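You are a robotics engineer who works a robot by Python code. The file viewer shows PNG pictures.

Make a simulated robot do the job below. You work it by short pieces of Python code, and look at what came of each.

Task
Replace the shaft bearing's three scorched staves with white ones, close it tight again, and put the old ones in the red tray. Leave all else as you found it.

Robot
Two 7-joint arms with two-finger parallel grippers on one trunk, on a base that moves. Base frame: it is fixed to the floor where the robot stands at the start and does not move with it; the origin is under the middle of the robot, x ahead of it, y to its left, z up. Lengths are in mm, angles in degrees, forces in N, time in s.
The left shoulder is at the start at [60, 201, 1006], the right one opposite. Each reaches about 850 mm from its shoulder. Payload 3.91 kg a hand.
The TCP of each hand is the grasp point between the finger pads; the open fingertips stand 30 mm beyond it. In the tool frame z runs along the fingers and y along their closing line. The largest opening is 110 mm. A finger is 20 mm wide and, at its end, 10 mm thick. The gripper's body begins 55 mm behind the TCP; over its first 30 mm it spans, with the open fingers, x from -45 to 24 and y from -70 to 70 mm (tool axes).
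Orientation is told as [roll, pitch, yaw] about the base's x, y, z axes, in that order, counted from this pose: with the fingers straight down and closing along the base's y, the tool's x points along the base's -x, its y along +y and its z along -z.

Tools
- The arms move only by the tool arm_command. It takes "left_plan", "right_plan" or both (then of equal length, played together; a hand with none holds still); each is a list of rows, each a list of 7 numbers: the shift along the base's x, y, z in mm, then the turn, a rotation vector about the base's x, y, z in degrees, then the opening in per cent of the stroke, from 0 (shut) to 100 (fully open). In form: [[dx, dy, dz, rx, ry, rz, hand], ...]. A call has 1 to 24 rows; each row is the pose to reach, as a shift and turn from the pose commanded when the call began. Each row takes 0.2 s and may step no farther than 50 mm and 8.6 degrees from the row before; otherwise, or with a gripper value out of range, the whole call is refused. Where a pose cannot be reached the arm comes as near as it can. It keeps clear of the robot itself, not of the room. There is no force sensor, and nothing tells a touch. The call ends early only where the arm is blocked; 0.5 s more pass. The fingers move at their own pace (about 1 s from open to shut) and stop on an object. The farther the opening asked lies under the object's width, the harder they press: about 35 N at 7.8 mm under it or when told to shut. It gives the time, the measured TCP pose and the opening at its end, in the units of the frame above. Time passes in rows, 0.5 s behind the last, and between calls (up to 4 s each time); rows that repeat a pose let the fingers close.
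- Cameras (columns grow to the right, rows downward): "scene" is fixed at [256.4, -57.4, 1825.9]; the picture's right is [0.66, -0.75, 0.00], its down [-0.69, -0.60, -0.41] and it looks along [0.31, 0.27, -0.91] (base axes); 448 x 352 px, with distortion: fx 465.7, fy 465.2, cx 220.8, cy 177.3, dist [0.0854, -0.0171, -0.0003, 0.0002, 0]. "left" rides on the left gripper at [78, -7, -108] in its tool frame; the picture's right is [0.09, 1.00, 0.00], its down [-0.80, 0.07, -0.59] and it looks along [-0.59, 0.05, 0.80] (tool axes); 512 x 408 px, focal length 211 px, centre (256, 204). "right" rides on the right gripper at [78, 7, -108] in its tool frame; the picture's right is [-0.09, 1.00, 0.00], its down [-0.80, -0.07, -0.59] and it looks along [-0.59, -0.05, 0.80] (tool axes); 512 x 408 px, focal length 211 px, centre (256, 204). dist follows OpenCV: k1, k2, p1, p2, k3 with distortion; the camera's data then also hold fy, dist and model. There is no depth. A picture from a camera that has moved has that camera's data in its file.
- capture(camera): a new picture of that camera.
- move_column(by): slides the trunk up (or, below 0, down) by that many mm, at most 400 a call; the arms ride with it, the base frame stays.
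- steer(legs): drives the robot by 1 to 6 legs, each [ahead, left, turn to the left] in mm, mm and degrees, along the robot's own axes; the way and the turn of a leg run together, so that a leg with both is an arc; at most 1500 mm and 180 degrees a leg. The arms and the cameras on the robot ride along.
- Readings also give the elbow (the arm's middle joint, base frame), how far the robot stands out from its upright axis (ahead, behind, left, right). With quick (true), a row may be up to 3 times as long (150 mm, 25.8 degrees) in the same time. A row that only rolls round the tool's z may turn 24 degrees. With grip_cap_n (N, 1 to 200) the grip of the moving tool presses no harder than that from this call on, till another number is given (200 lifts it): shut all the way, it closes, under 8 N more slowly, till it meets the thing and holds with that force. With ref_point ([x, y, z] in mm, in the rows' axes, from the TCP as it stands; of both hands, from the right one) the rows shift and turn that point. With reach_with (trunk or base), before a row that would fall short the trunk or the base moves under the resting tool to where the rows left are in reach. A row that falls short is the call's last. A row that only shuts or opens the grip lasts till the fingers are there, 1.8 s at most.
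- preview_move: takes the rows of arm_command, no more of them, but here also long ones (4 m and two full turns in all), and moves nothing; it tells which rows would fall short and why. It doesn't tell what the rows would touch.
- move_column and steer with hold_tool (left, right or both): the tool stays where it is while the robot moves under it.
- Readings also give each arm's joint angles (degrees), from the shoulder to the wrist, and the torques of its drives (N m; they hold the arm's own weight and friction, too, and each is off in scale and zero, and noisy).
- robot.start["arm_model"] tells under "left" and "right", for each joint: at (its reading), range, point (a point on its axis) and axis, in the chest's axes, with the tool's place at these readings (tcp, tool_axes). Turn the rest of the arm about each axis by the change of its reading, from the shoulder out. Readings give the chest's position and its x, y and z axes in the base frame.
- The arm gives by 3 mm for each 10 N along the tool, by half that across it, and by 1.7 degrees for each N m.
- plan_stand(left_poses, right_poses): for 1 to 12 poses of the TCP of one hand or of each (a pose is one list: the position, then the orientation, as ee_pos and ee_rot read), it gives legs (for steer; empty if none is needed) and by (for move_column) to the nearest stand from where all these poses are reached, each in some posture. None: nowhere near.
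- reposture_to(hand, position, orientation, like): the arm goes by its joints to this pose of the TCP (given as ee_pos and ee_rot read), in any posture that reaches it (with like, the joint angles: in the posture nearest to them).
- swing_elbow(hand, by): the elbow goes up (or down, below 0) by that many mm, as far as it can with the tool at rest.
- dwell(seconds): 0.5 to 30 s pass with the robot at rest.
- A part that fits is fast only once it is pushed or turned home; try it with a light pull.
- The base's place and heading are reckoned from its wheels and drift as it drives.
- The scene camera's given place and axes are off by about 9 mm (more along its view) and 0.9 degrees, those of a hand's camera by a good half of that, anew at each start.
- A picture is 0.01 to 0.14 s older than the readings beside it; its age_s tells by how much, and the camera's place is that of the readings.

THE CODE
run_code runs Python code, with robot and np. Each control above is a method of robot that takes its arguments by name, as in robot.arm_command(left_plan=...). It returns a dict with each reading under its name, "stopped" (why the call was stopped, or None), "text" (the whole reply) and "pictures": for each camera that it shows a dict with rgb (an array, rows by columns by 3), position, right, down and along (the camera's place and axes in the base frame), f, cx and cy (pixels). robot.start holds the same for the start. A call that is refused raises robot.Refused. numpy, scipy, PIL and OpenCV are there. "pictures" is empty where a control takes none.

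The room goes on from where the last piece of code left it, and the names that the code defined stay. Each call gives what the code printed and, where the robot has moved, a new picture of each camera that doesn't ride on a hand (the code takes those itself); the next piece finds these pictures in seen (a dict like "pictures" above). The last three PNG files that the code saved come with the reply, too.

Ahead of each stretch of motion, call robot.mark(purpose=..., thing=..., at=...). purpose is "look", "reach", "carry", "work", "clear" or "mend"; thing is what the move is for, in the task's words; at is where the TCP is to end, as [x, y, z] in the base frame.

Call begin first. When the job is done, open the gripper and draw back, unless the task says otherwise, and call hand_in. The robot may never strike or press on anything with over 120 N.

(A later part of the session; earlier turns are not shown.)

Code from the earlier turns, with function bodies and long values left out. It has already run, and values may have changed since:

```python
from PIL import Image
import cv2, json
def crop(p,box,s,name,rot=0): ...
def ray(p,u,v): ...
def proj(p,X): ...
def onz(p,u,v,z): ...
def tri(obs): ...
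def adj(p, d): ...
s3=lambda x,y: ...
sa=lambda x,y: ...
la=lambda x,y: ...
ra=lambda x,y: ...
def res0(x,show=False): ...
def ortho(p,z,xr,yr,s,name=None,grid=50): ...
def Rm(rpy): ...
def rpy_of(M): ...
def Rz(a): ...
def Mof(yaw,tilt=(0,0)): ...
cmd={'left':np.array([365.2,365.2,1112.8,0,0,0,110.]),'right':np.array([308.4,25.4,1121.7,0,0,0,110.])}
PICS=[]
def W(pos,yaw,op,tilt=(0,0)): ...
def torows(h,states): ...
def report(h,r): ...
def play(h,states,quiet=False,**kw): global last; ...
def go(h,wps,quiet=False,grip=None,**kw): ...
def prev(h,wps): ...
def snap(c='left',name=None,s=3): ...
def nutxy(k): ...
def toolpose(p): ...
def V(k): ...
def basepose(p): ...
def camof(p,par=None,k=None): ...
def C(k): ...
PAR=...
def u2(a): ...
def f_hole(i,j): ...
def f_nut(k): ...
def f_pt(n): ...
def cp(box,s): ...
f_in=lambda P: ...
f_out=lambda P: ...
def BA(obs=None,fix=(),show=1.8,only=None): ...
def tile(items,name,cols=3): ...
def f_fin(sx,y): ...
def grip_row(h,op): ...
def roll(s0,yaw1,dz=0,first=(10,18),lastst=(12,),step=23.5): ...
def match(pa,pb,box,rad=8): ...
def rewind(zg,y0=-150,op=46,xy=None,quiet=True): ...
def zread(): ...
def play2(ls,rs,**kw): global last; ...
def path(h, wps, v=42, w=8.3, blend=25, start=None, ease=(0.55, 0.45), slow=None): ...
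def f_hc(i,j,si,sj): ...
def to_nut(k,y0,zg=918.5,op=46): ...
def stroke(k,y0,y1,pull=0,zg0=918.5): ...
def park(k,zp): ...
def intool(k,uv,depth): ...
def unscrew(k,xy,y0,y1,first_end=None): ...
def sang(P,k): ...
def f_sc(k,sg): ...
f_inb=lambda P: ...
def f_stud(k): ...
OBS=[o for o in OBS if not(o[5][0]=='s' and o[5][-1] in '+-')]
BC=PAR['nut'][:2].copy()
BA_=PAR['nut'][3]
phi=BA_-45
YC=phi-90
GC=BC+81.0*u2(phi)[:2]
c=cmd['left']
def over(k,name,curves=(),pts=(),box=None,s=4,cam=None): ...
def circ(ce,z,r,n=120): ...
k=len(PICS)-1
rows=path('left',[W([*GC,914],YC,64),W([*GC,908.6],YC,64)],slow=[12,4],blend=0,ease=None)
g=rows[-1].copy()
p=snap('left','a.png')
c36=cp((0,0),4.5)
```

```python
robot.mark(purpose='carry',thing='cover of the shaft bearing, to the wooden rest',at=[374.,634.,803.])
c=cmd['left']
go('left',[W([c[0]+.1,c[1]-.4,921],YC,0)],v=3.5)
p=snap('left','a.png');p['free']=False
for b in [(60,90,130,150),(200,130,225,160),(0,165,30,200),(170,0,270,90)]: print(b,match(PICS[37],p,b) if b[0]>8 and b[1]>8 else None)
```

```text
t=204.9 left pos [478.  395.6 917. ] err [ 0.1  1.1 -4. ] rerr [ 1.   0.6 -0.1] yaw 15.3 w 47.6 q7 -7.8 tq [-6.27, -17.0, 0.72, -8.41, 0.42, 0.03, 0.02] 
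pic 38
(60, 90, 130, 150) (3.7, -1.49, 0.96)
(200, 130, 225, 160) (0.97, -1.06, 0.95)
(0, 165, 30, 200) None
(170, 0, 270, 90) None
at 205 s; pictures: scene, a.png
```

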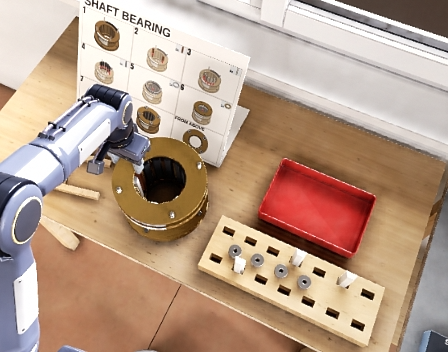

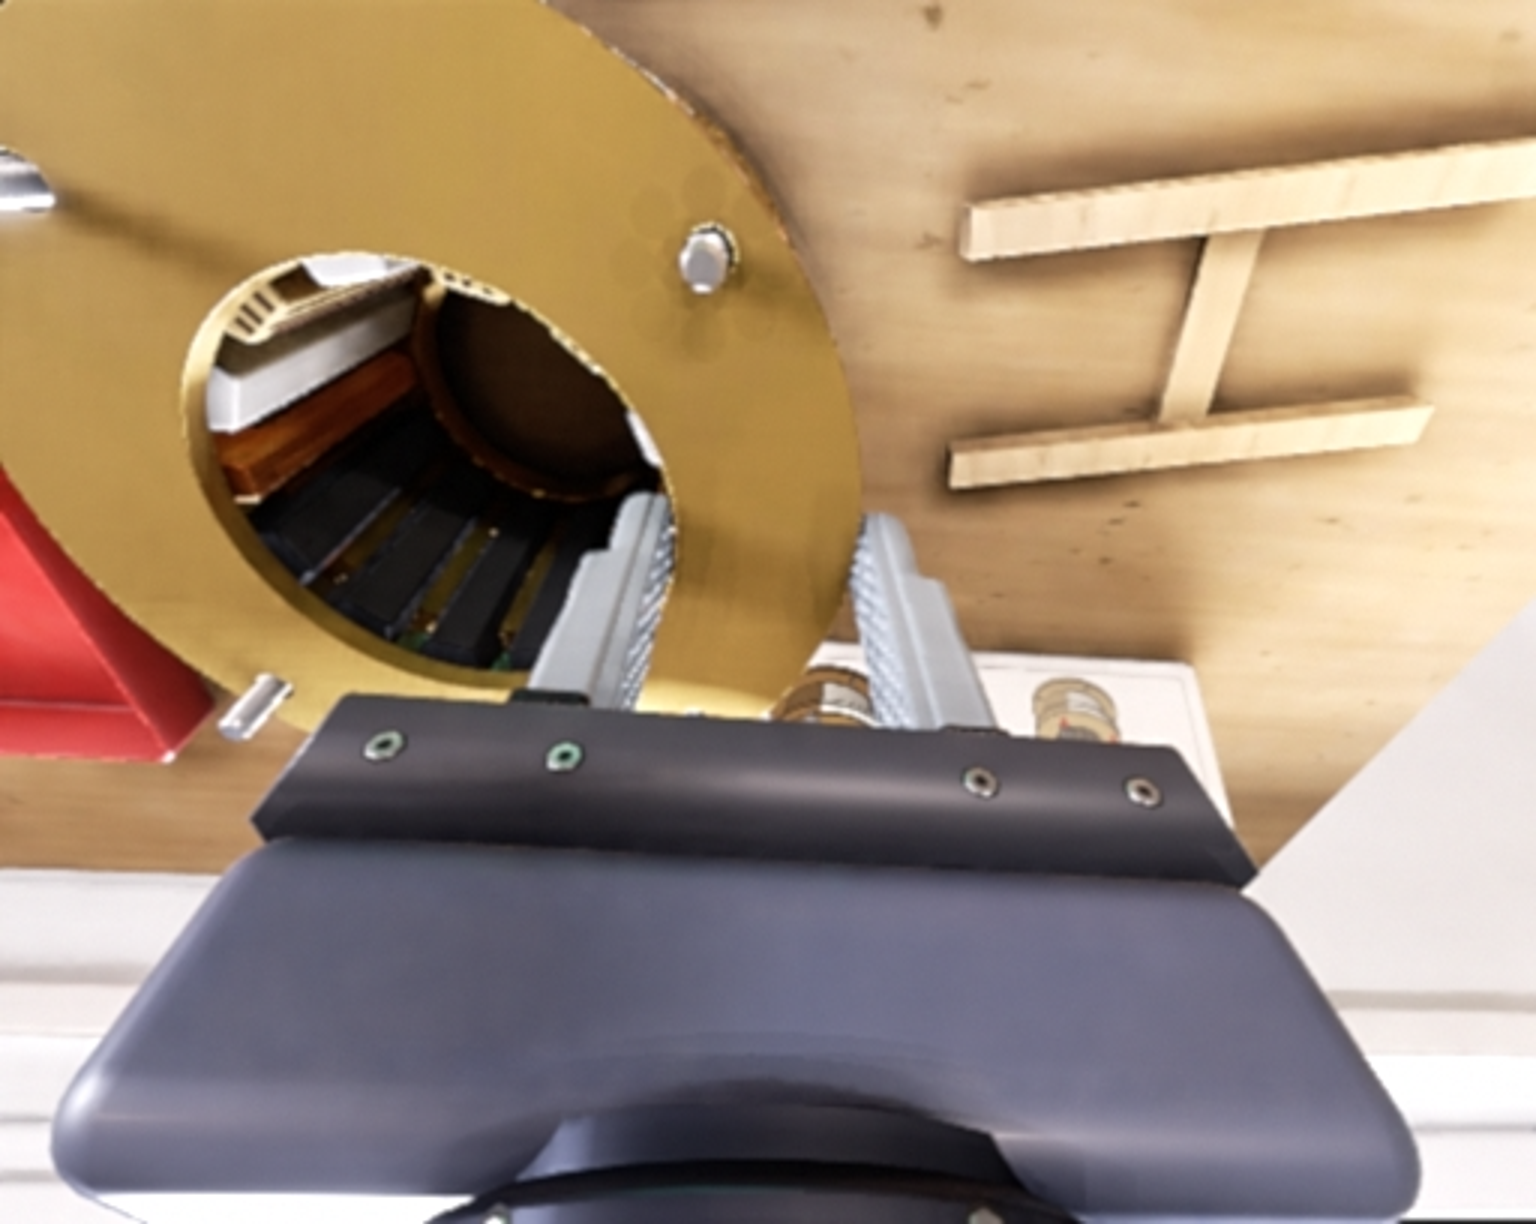

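```python
TG=u2(YC)[:2]
c=cmd['left']
go('left',[W([c[0],c[1],924.5],YC,0,-2.6*TG)],v=1.2,w=.9)
p=snap('left','a.png');p['free']=False
def edge_u(p,v,u0,u1):
    a=p['rgb'][v-1:v+2,u0:u1].astype(float).mean(0);g=np.linalg.norm(np.diff(a,axis=0),axis=1);i=g.argmax();w=g[max(i-2,0):i+3];return u0+1+(w@np.arange(max(i-2,0),max(i-2,0)+len(w)))/w.sum()
for k in (37,38,39): print(k,edge_u(PICS[k],190,5,60),edge_u(PICS[k],160,278,300),edge_u(PICS[k],145,205,235))
```

```text
t=206.2 left pos [477.4 394.7 922. ] err [-0.5  0.2 -2.5] rerr [ 0.6  0.7 -0.2] yaw 15.3 w 47.9 q7 -9.9 tq [-7.12, -15.77, 1.89, -7.94, 0.9, 0.08, 0.12] 
pic 39
37 15.017263900793456 287.8361341693602 210.31709939015508
38 27.70758302490095 287.08704333878325 211.90960610525923
39 48.34979827462963 286.5343796752154 216.30232555946625
at 206 s; pictures: scene, a.png
```

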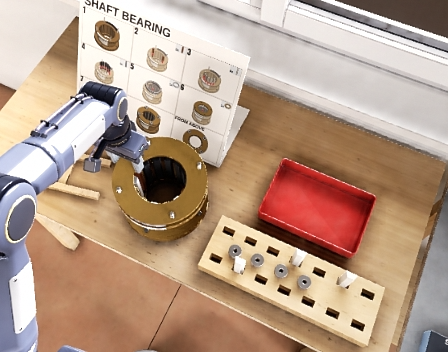

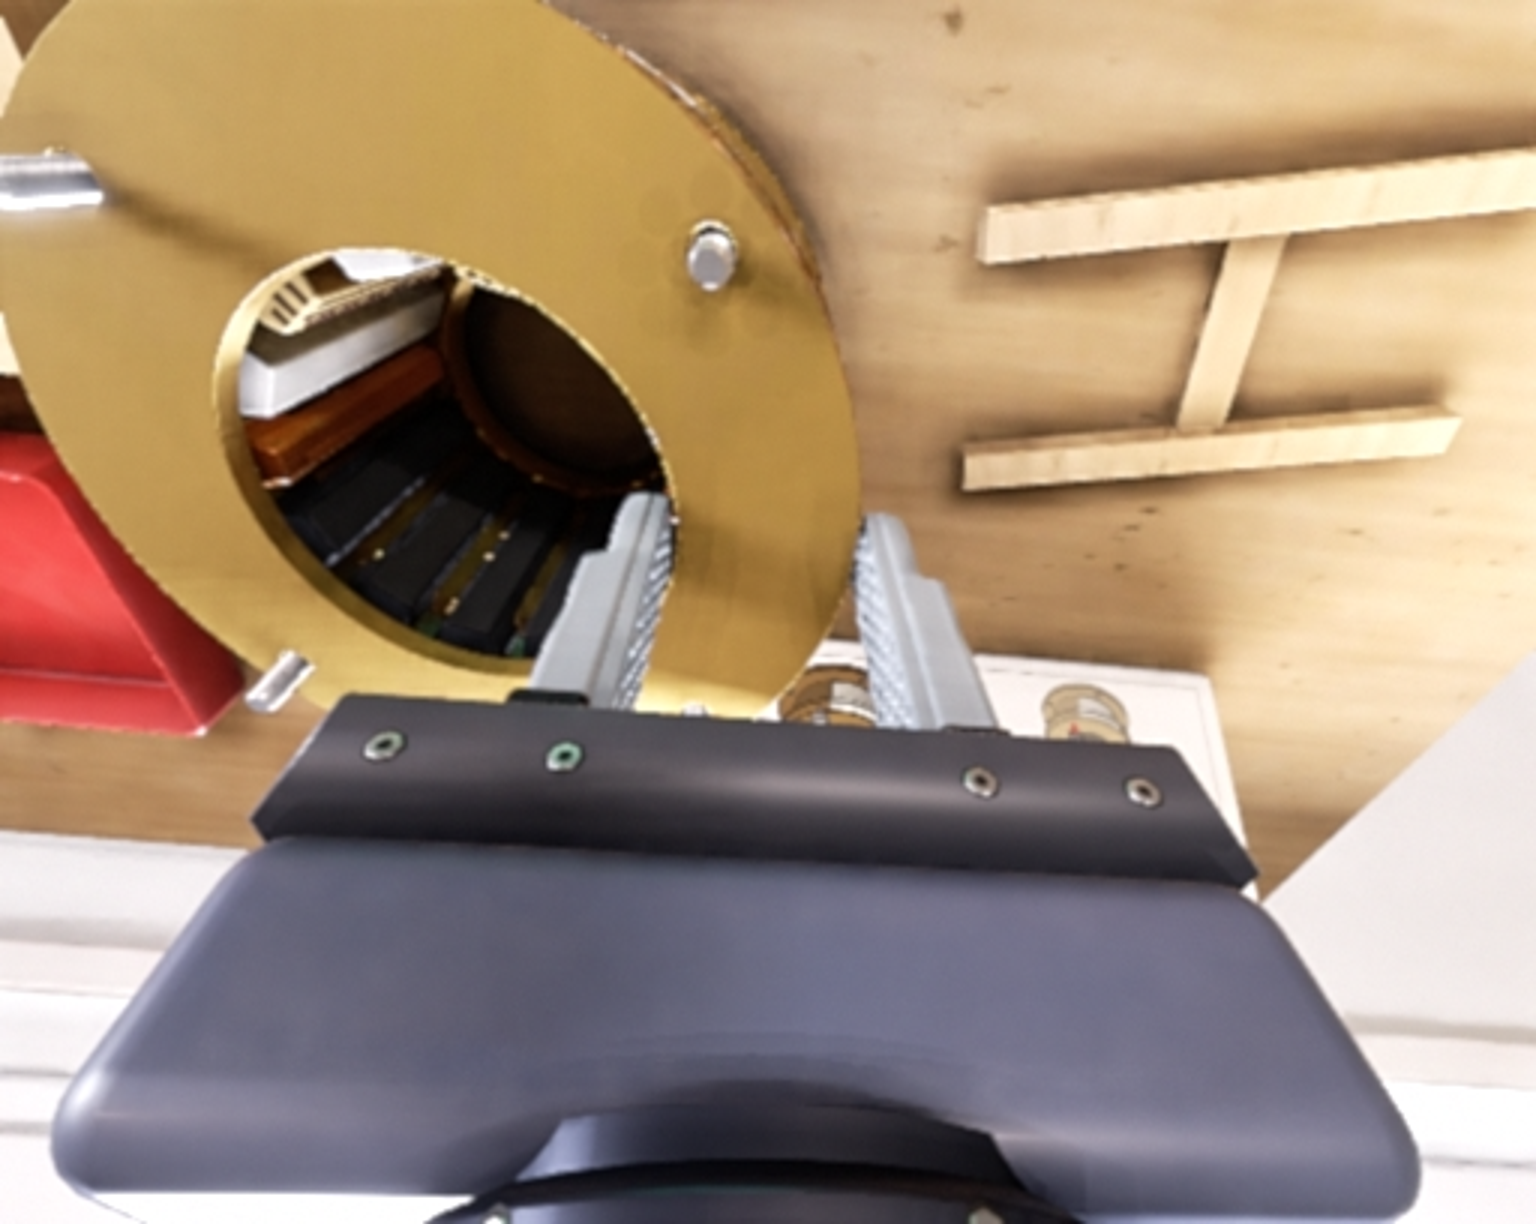

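```python
robot.mark(purpose='mend',thing='cover of the shaft bearing, back on its seat',at=[float(GC[0]),float(GC[1]),909.])
c=cmd['left']
go('left',[W([c[0],c[1],909],YC,0)],v=3.2,w=.7)
p=snap('left','a.png');p['free']=False
print(edge_u(p,190,5,60))
def onx(k,uv,x):
    c=C(k);o,d=ray(c,*uv);o=c['M'].T@(o-c['t']);d=c['M'].T@d
    return o+d*(x-o[0])/d[0]
c3=cp((170,110),8)
for q in [(965,488),(1010,488),(1040,490),(1065,508),(1082,540),(1100,590),(1120,655),(1185,678),(1215,770),(1280,920),(1340,1065),(1120,1065)]: print(q,onx(3,c3(*q),9.5)-[0,26,0])
```

```text
t=207.9 left pos [477.9 394.5 914.5] err [-0.   0.   5.5] rerr [-0.3 -0.1 -0.2] yaw 15.3 w 47.4 q7 -9.9 tq [-3.7, -8.55, 0.37, -3.25, -0.05, -0.33, 0.22] 
pic 40
22.00303163903855
(965, 488) [ 9.5  0.8 31.1]
(1010, 488) [ 9.5  5.3 31.8]
(1040, 490) [ 9.5  8.2 31.9]
(1065, 508) [ 9.5 10.1 28.7]
(1082, 540) [ 9.5 10.6 22.7]
(1100, 590) [ 9.5 10.5 13.9]
(1120, 655) [ 9.5 10.1  3.6]
(1185, 678) [ 9.5 15.   0.9]
(1215, 770) [  9.5  14.3 -11.5]
(1280, 920) [  9.5  14.6 -28.2]
(1340, 1065) [  9.5  14.6 -41.4]
(1120, 1065) [  9.5   0.5 -42.6]
at 208 s; pictures: scene, a.png
```

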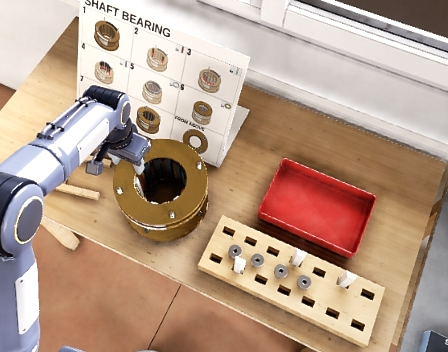

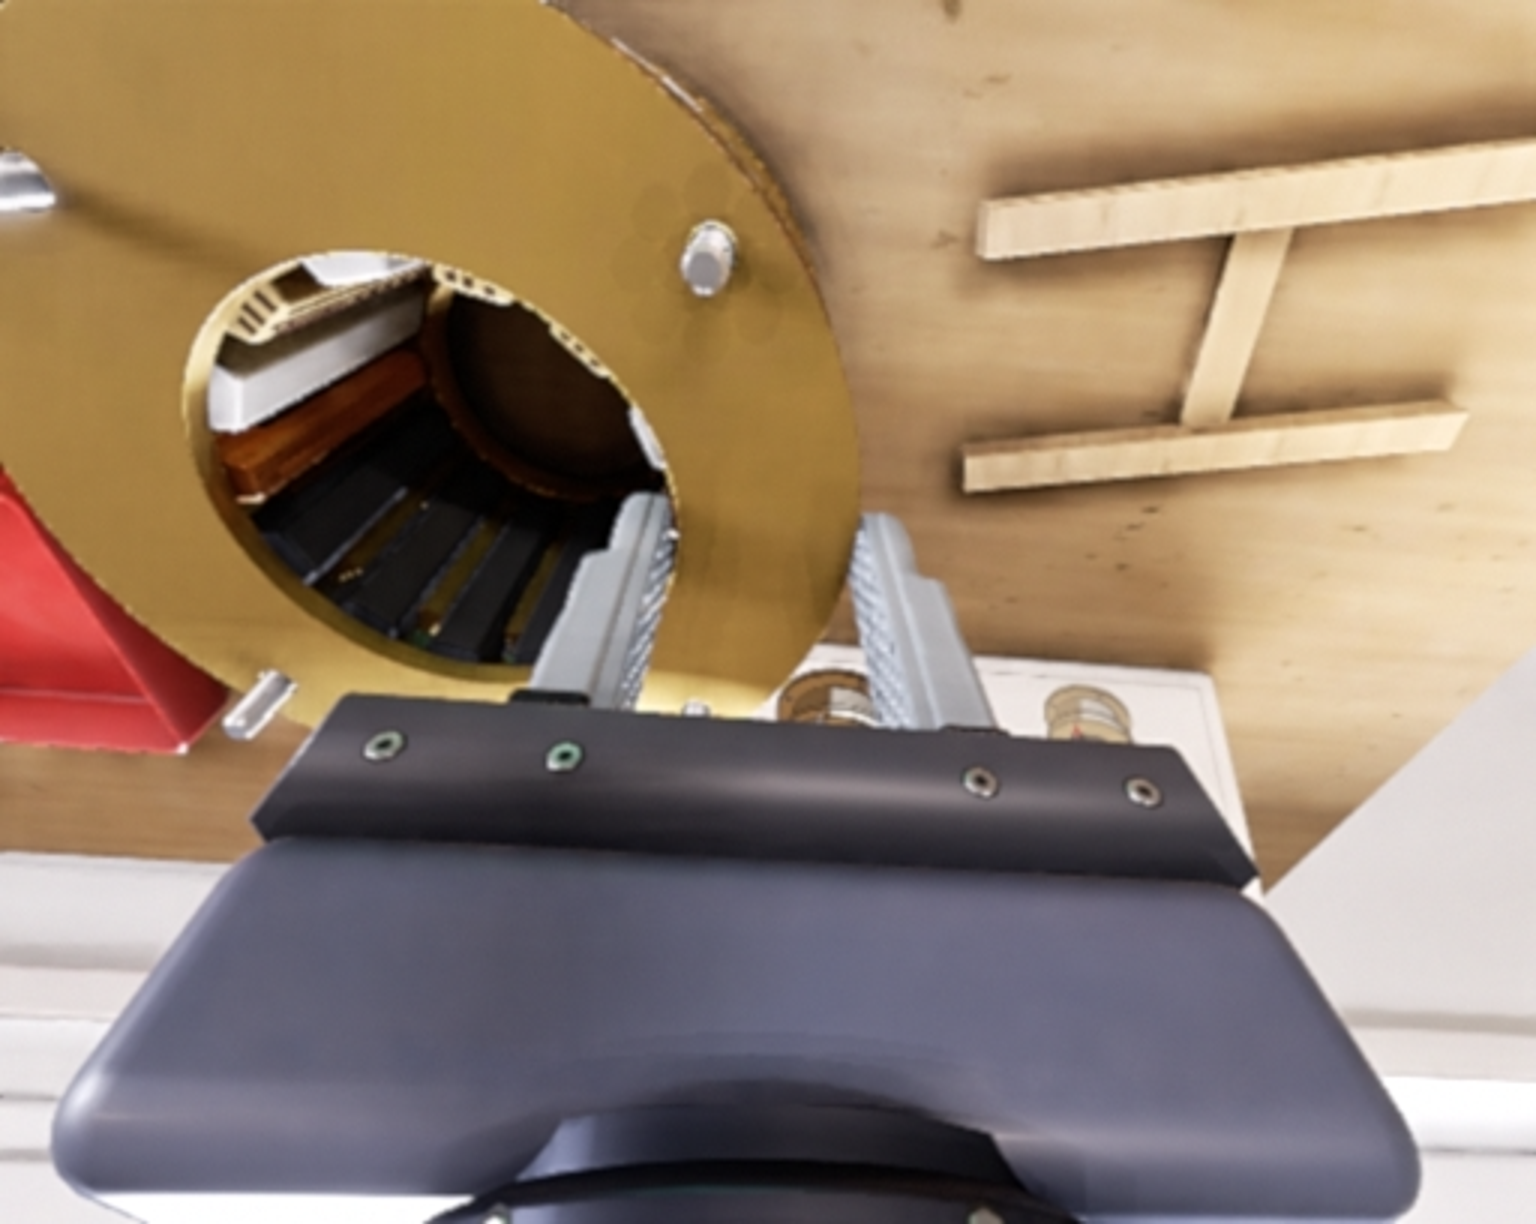

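```python
robot.mark(purpose='mend',thing='cover of the shaft bearing, new grip in its bore',at=[float(BC[0]),float(BC[1]),907.])
c=cmd['left'].copy()
s=c.copy();s[2]=913;o=s.copy();o[6]=64
rows=[s,o]+path('left',[W([c[0],c[1],934],YC,64),W([*BC,934],YC,82),W([*BC,914],YC,82),W([*BC,907],YC,82)],start=o,blend=[8,10,0],slow=[14,30,12,4])
play('left',rows)
p=snap('left','a.png');k=len(PICS)-1
over(k,'b.png',[(circ(BC,885,104),(255,0,0)),(circ(BC,885,58.6),(255,0,0)),(circ(BC,877,58.6),(0,255,0))]+[(circ(f_nut(i)(PAR),903.3,4,12),(0,0,255)) for i in range(4)],box=(90,40,430,250),s=4.5);
print(C(k)['t'])
```

```text
t=210.8 left pos [497.9 317.3 907.2] err [-1.3  0.6  0.2] rerr [-0.1  0.2  0.1] yaw 15.3 w 82.2 q7 1.4 tq [-5.83, -12.25, 0.56, -4.91, -0.06, -0.05, 0.04] 
pic 41
[498.7 317.2 907.4]
at 211 s; pictures: scene, a.png, b.png
```

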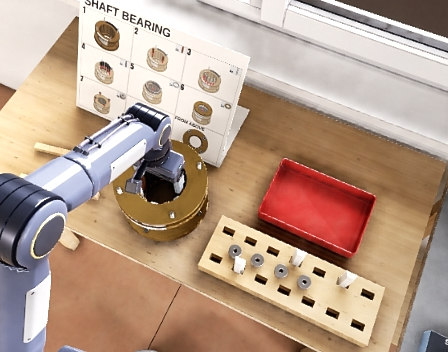

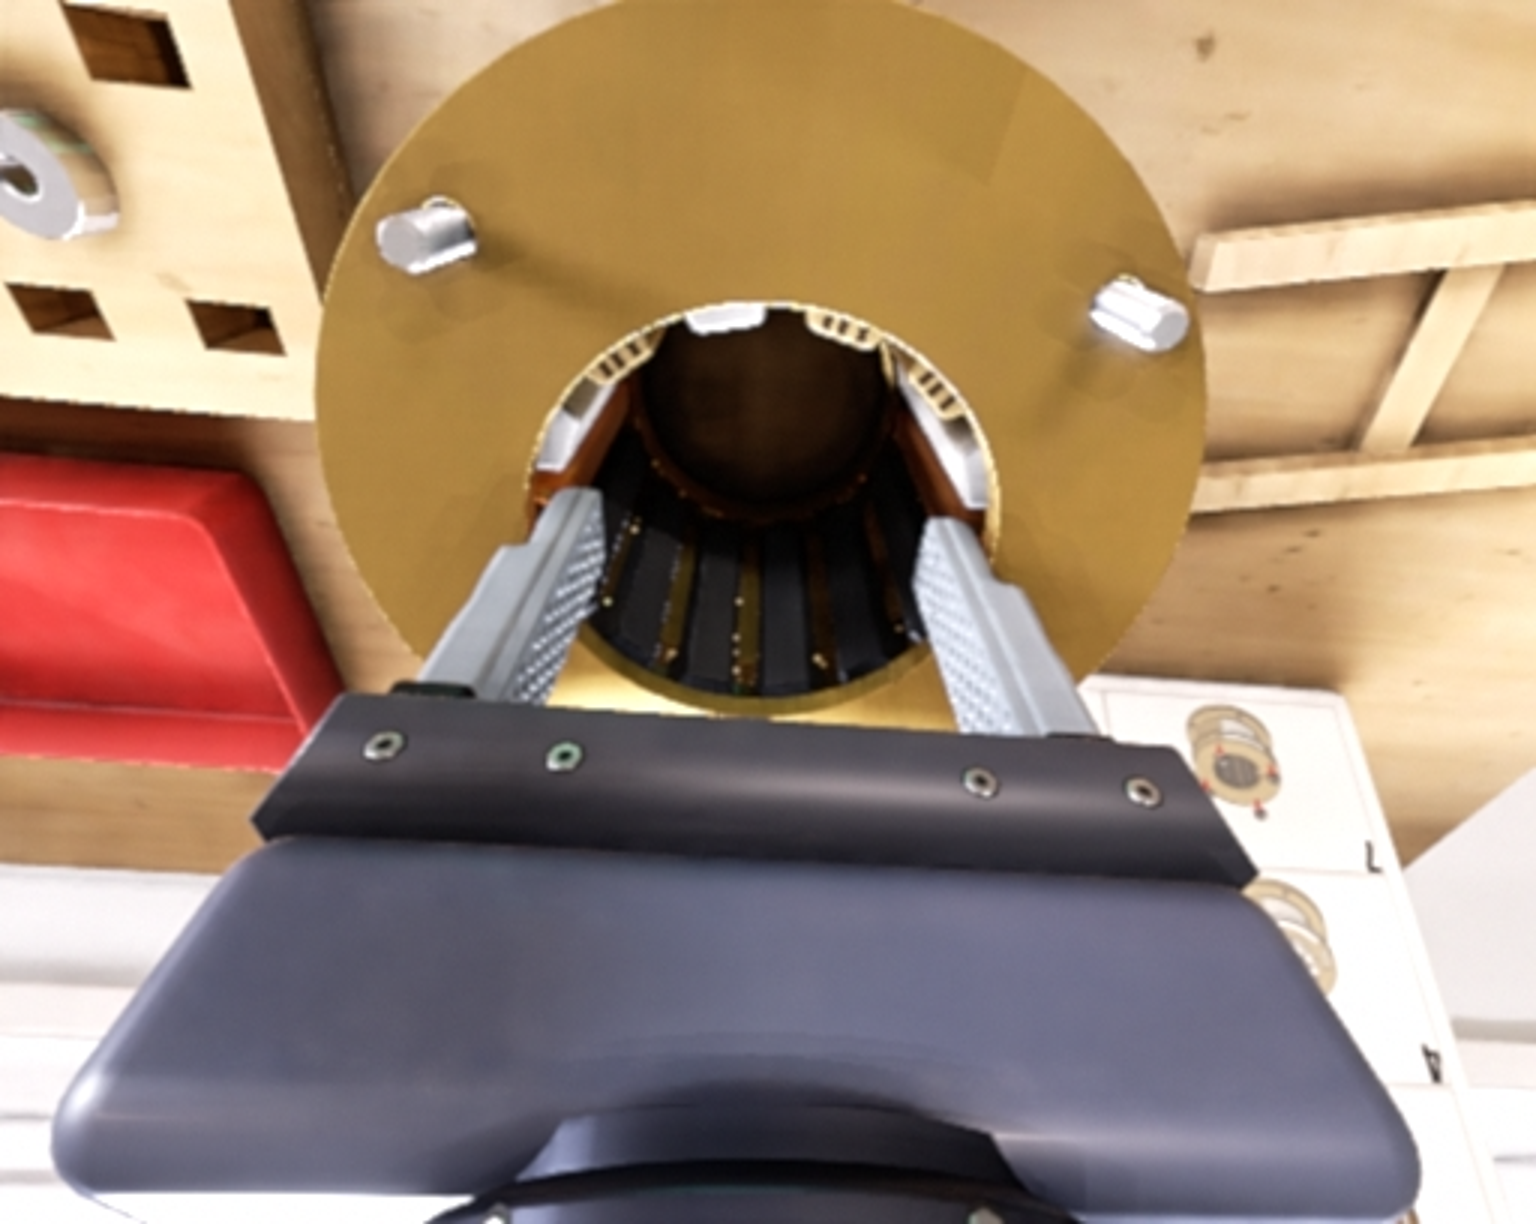

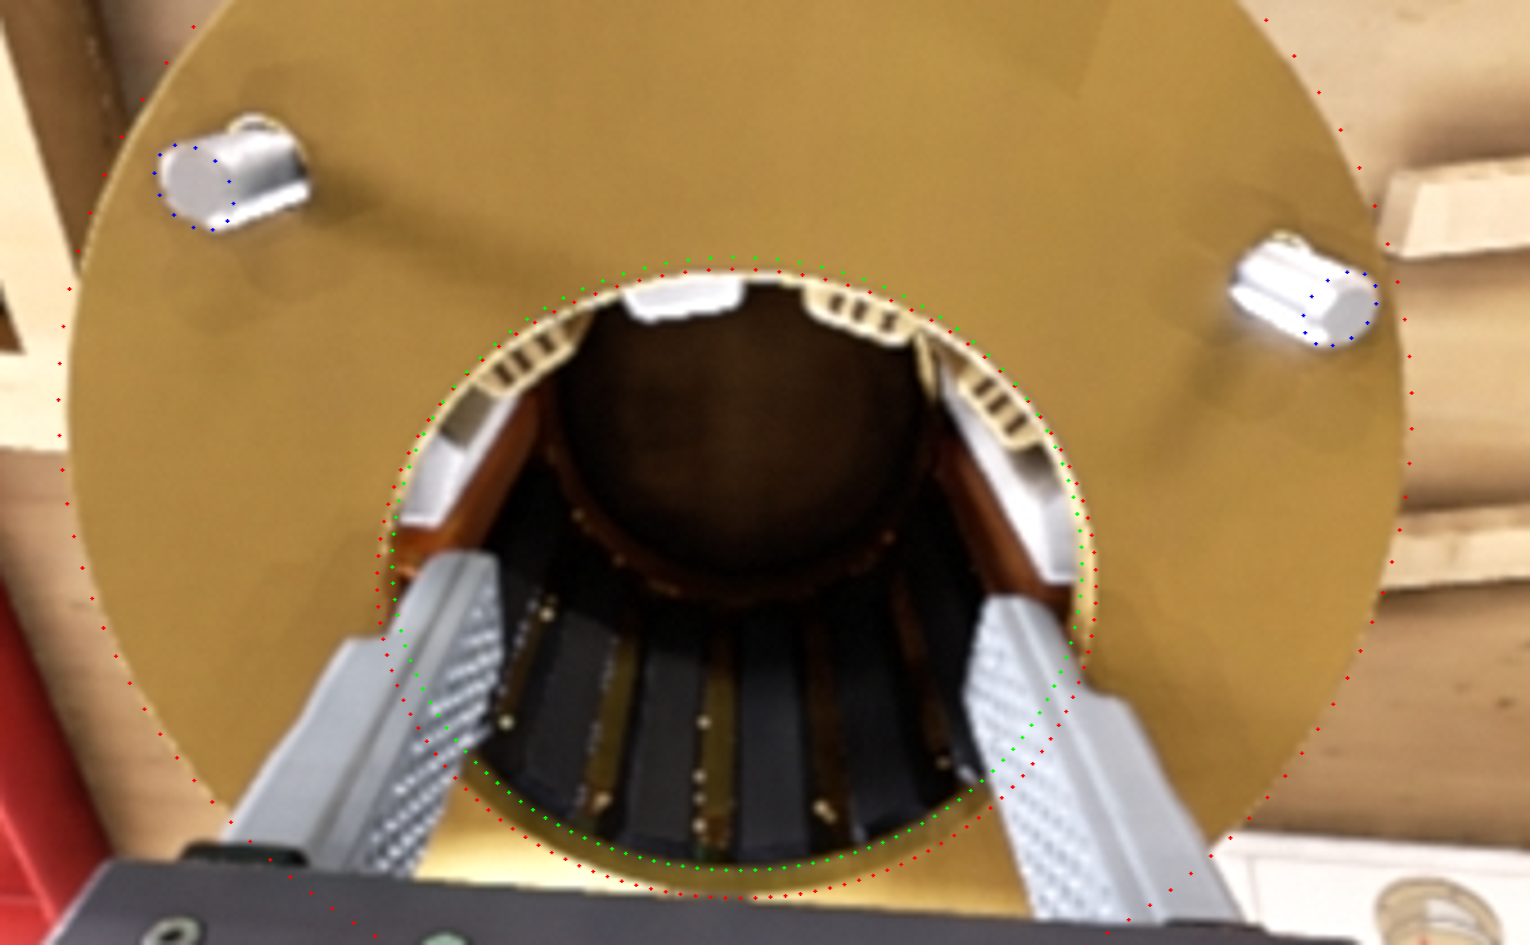

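```python
s=cmd['left'].copy();s[2]=906.3;s[0]+=.5;o=s.copy();o[6]=100
r=play('left',[s,o])
p=snap('left','a.png');p['free']=False
```

```text
t=216.1 left pos [499.9 316.6 907.6] err [ 0.2 -0.1  1.3] rerr [0.  0.2 0.1] yaw 15.3 w 88.2 q7 1.4 tq [-6.19, -10.59, 1.82, -4.53, 0.49, 0.04, 0.01] 
pic 42
at 217 s; pictures: scene, a.png
```

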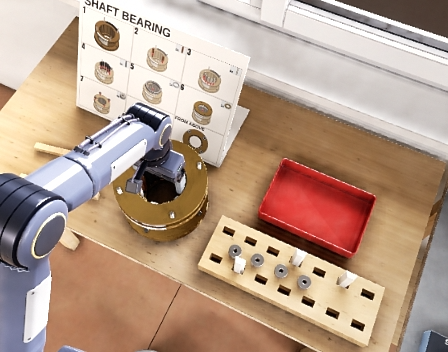

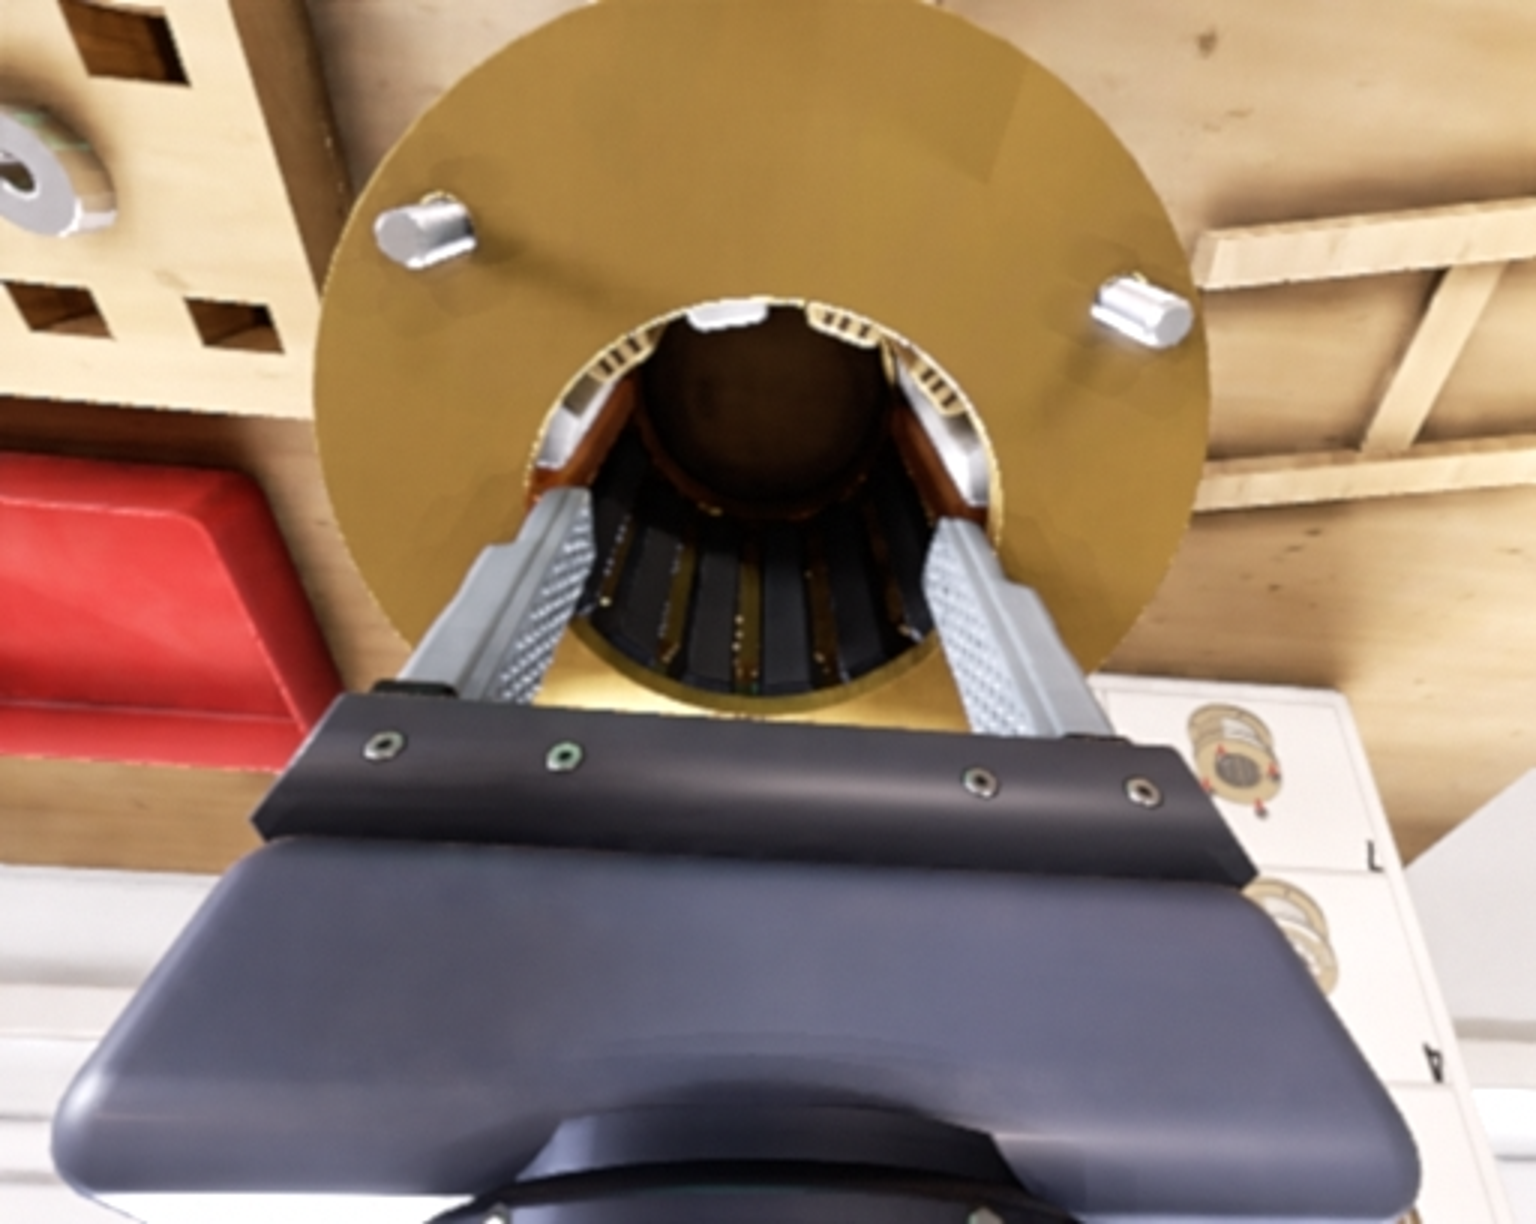

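```python
a=grip_row('left',83);s=a.copy();s[2]=908.6;o=s.copy();o[6]=100
r=play('left',[a,s,s,o])
p=snap('left','a.png');p['free']=False;print(toolpose(p)[0])
```

```text
t=224.5 left pos [499.3 316.  909.3] err [-0.4 -0.7  0.7] rerr [0.1 0.2 0. ] yaw 15.3 w 92.4 q7 1.5 tq [-5.65, -11.69, 1.02, -4.9, 0.14, 0.16, 0.02] 
pic 43
[499.5 316.4 909.5]
at 225 s; pictures: scene, a.png
```

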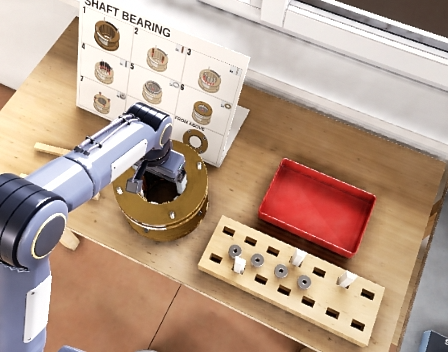

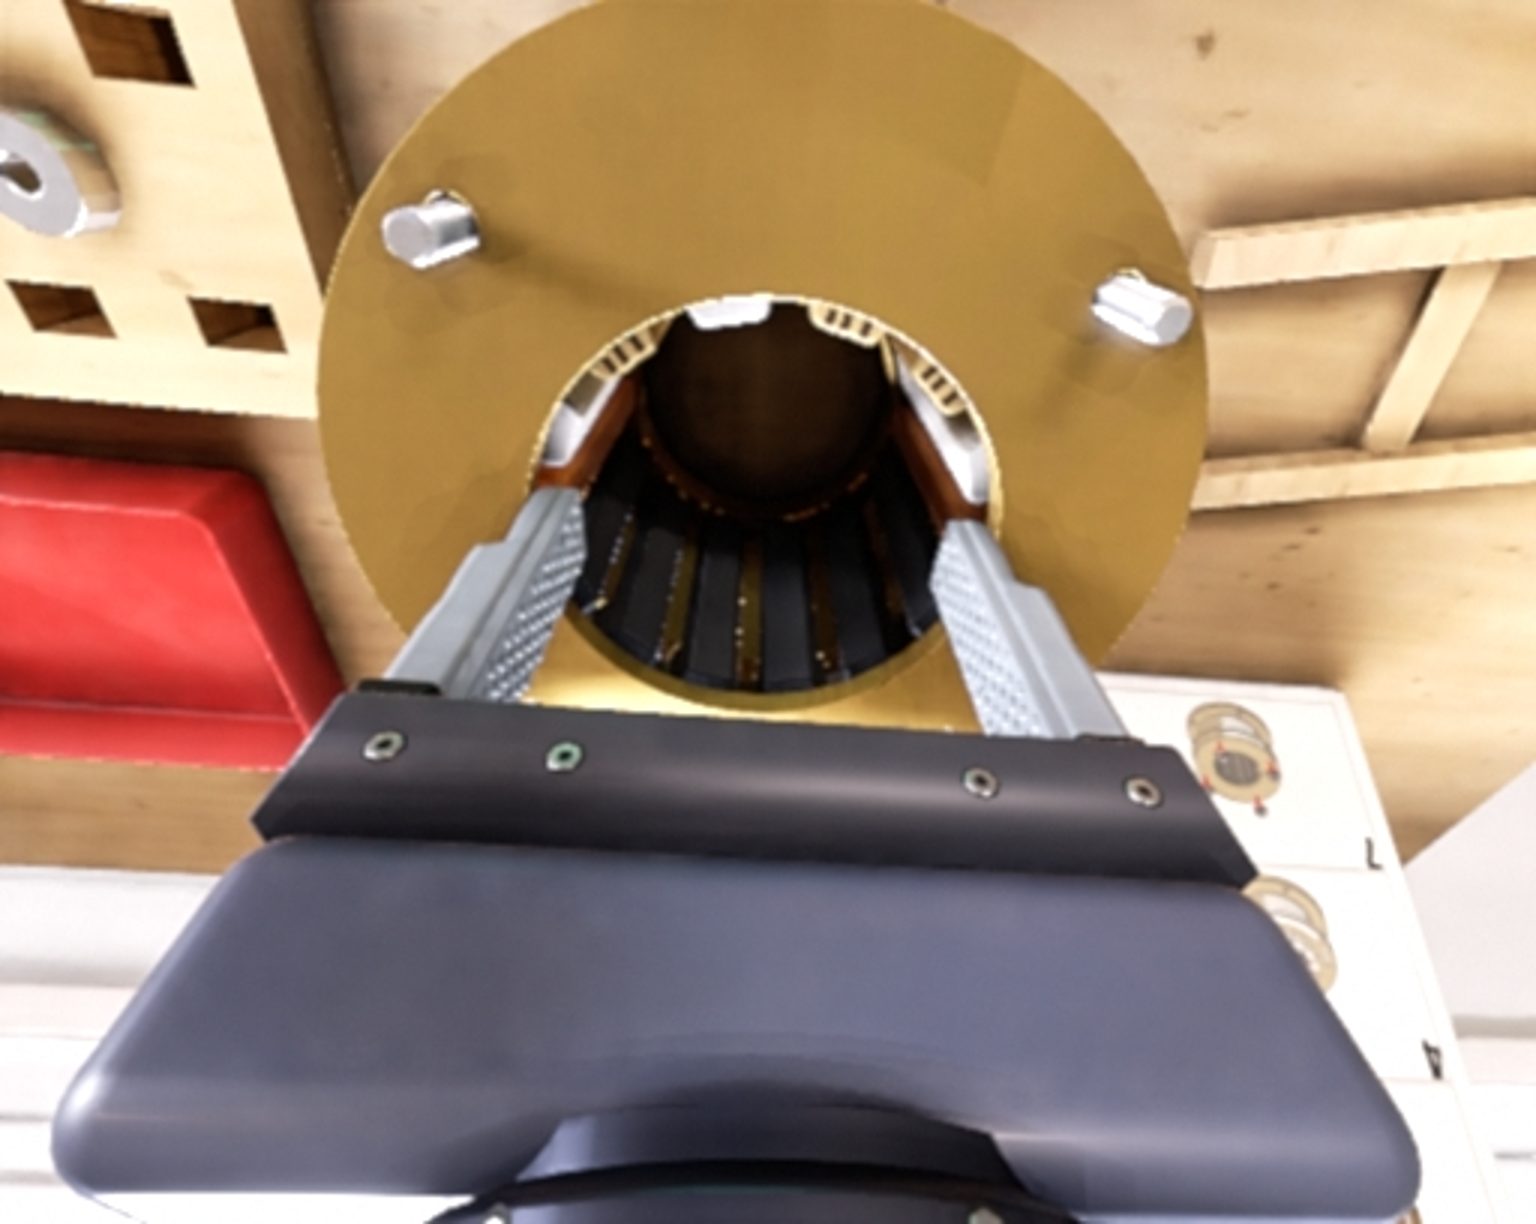

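```python
robot.mark(purpose='carry',thing='cover of the shaft bearing, to the wooden rest',at=[396.,555.,805.])
c=cmd['left'].copy()
go('left',[W([c[0],c[1],925],YC,97.2)],v=3.5)
p=snap('left','a.png');p['free']=False;print(toolpose(p)[0])
for k in (43,44): print(k,[round(edge_u(PICS[k],*q),2) for q in ((130,98,116),(140,392,412),(30,130,170),(50,345,385))])
```

```text
t=226.5 left pos [498.8 317.5 920. ] err [-0.9  0.8 -5. ] rerr [0.1 0.3 0. ] yaw 15.3 w 92.3 q7 1.9 tq [-7.77, -17.34, 0.75, -9.03, 0.0, 0.15, -0.03] 
pic 44
[499.8 317.6 921.1]
43 [np.float64(105.43), np.float64(402.85), np.float64(150.67), np.float64(376.21)]
44 [np.float64(105.79), np.float64(402.28), np.float64(150.96), np.float64(375.91)]
at 227 s; pictures: scene, a.png
```

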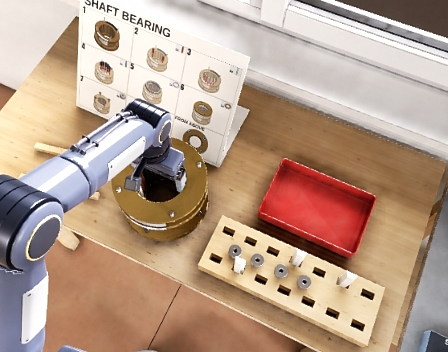

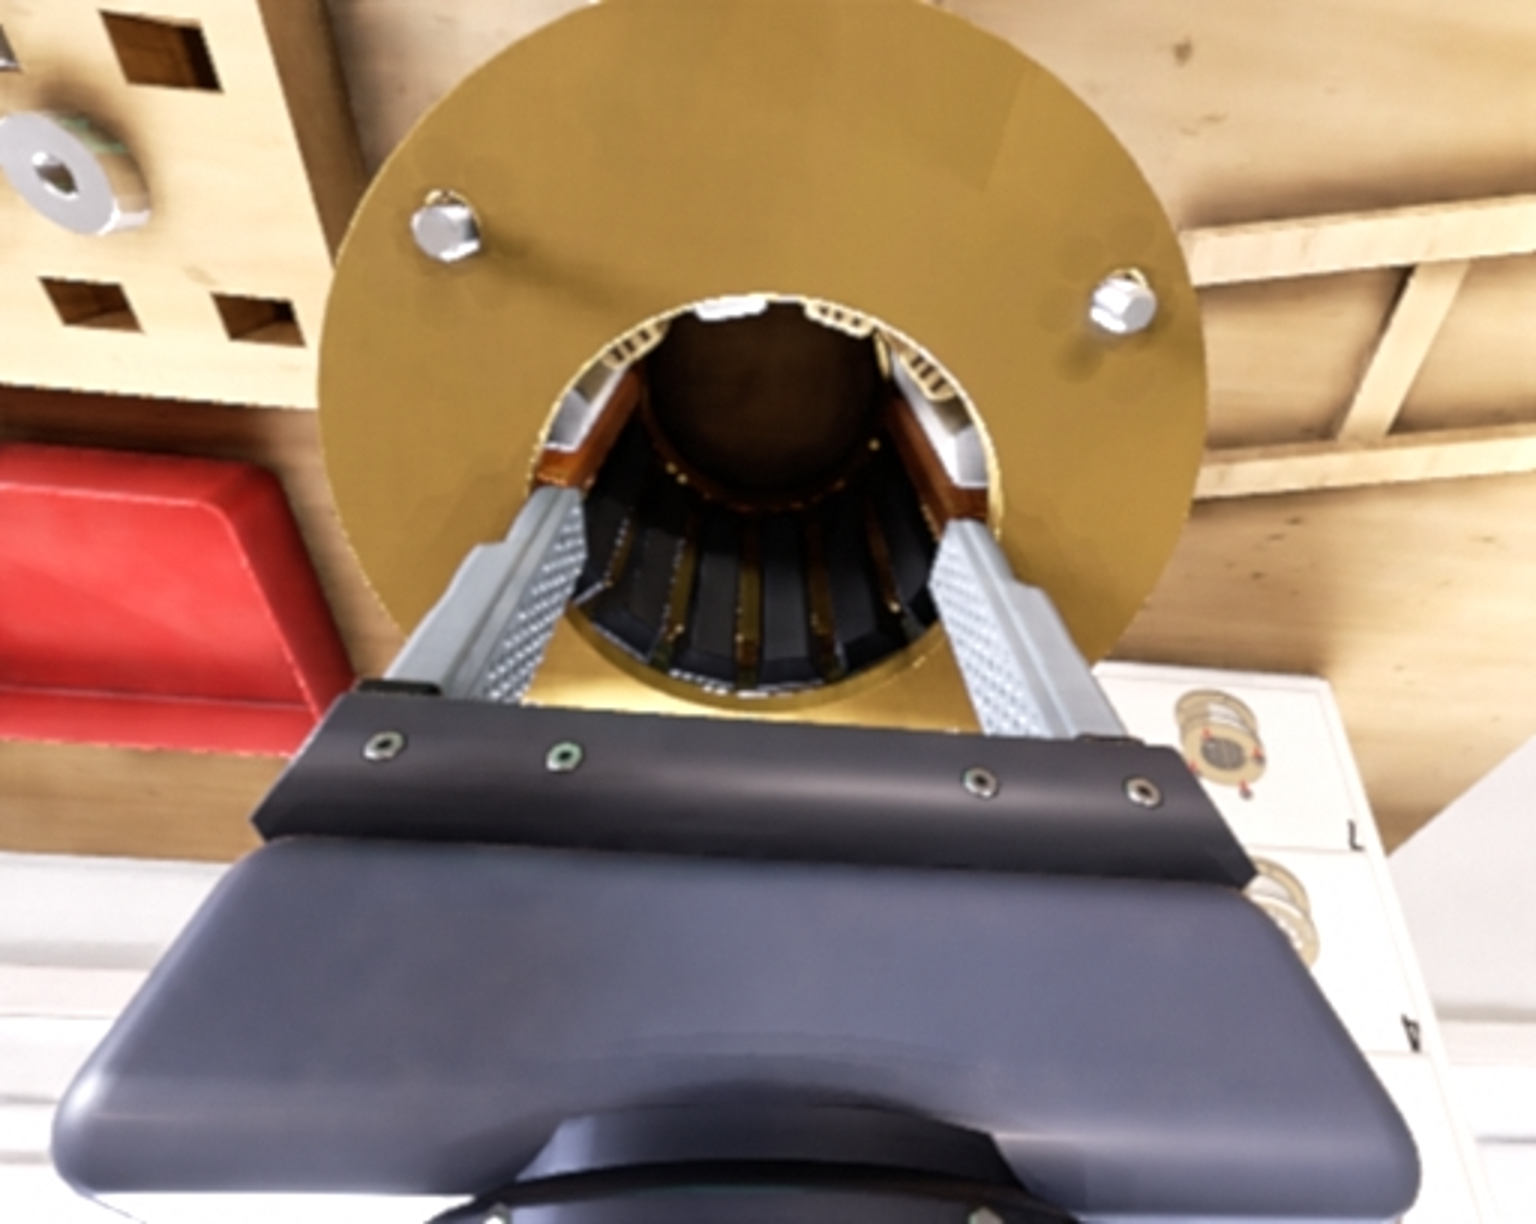

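```python
c=cmd['left'].copy()
go('left',[W([c[0],c[1],938],YC,110)],v=4)
p=snap('left','a.png');p['free']=False;print(toolpose(p)[0])
for k in (43,44,45): print(k,[round(float(edge_u(PICS[k],*q)),2) for q in ((130,98,116),(140,392,412),(30,130,170),(50,345,385))])
```

```text
t=227.9 left pos [500.2 315.9 933.4] err [ 0.5 -0.8 -4.6] rerr [-0.3  0.   0.2] yaw 15.3 w 92.5 q7 2.1 tq [-7.8, -17.07, 0.92, -8.98, 0.0, 0.04, 0.03] 
pic 45
[500.9 318.4 934.4]
43 [105.43, 402.85, 150.67, 376.21]
44 [105.79, 402.28, 150.96, 375.91]
45 [105.87, 402.12, 151.13, 375.85]
at 228 s; pictures: scene, a.png
```

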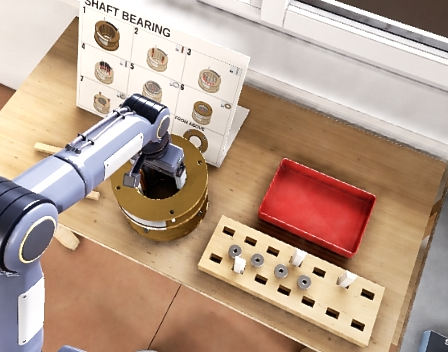

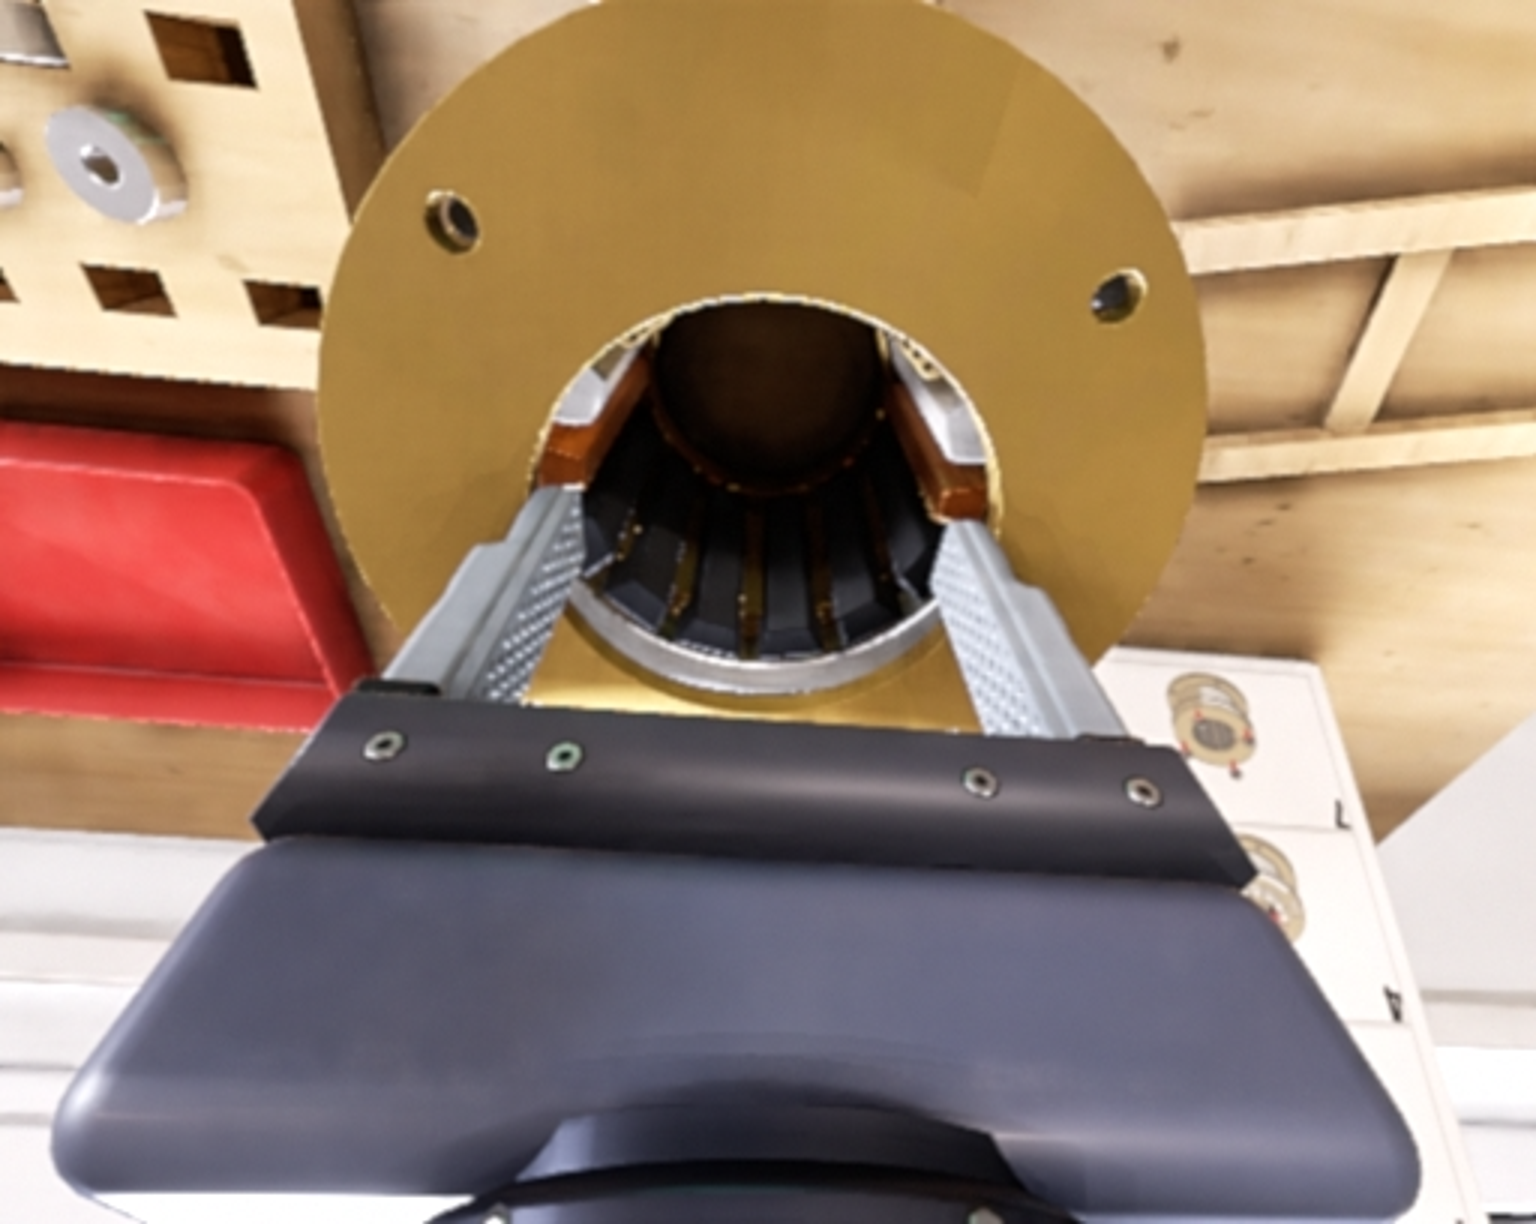

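```python
REF_COVER=45;CMD_COVER=cmd['left'].copy()
c=cmd['left'].copy();RC=np.array([396.,555.5])
rows=path('left',[W([c[0],c[1],966],YC,110),W([*RC,966],YC,110),W([*RC,818],YC,110),W([*RC,803.5],YC,110)],blend=[12,26,5],slow=[13,28,24,6],ease=(.5,.5));print(len(rows))
play('left',rows)
p=snap('left','a.png');p['free']=False
for k in (45,46): print(k,[round(float(edge_u(PICS[k],*q)),2) for q in ((130,98,116),(140,392,412),(30,130,170),(50,345,385))])
```

```text
21
t=235.0 left pos [396.8 555.5 805. ] err [0.8 0.  1.5] rerr [0.1 0.3 0. ] yaw 15.3 w 92.5 q7 -37.4 tq [-3.89, -12.77, 0.45, -3.88, 0.15, -0.19, -0.03] 
pic 46
45 [105.87, 402.12, 151.13, 375.85]
46 [102.0, 401.97, 148.98, 376.02]
at 235 s; pictures: scene, a.png
```

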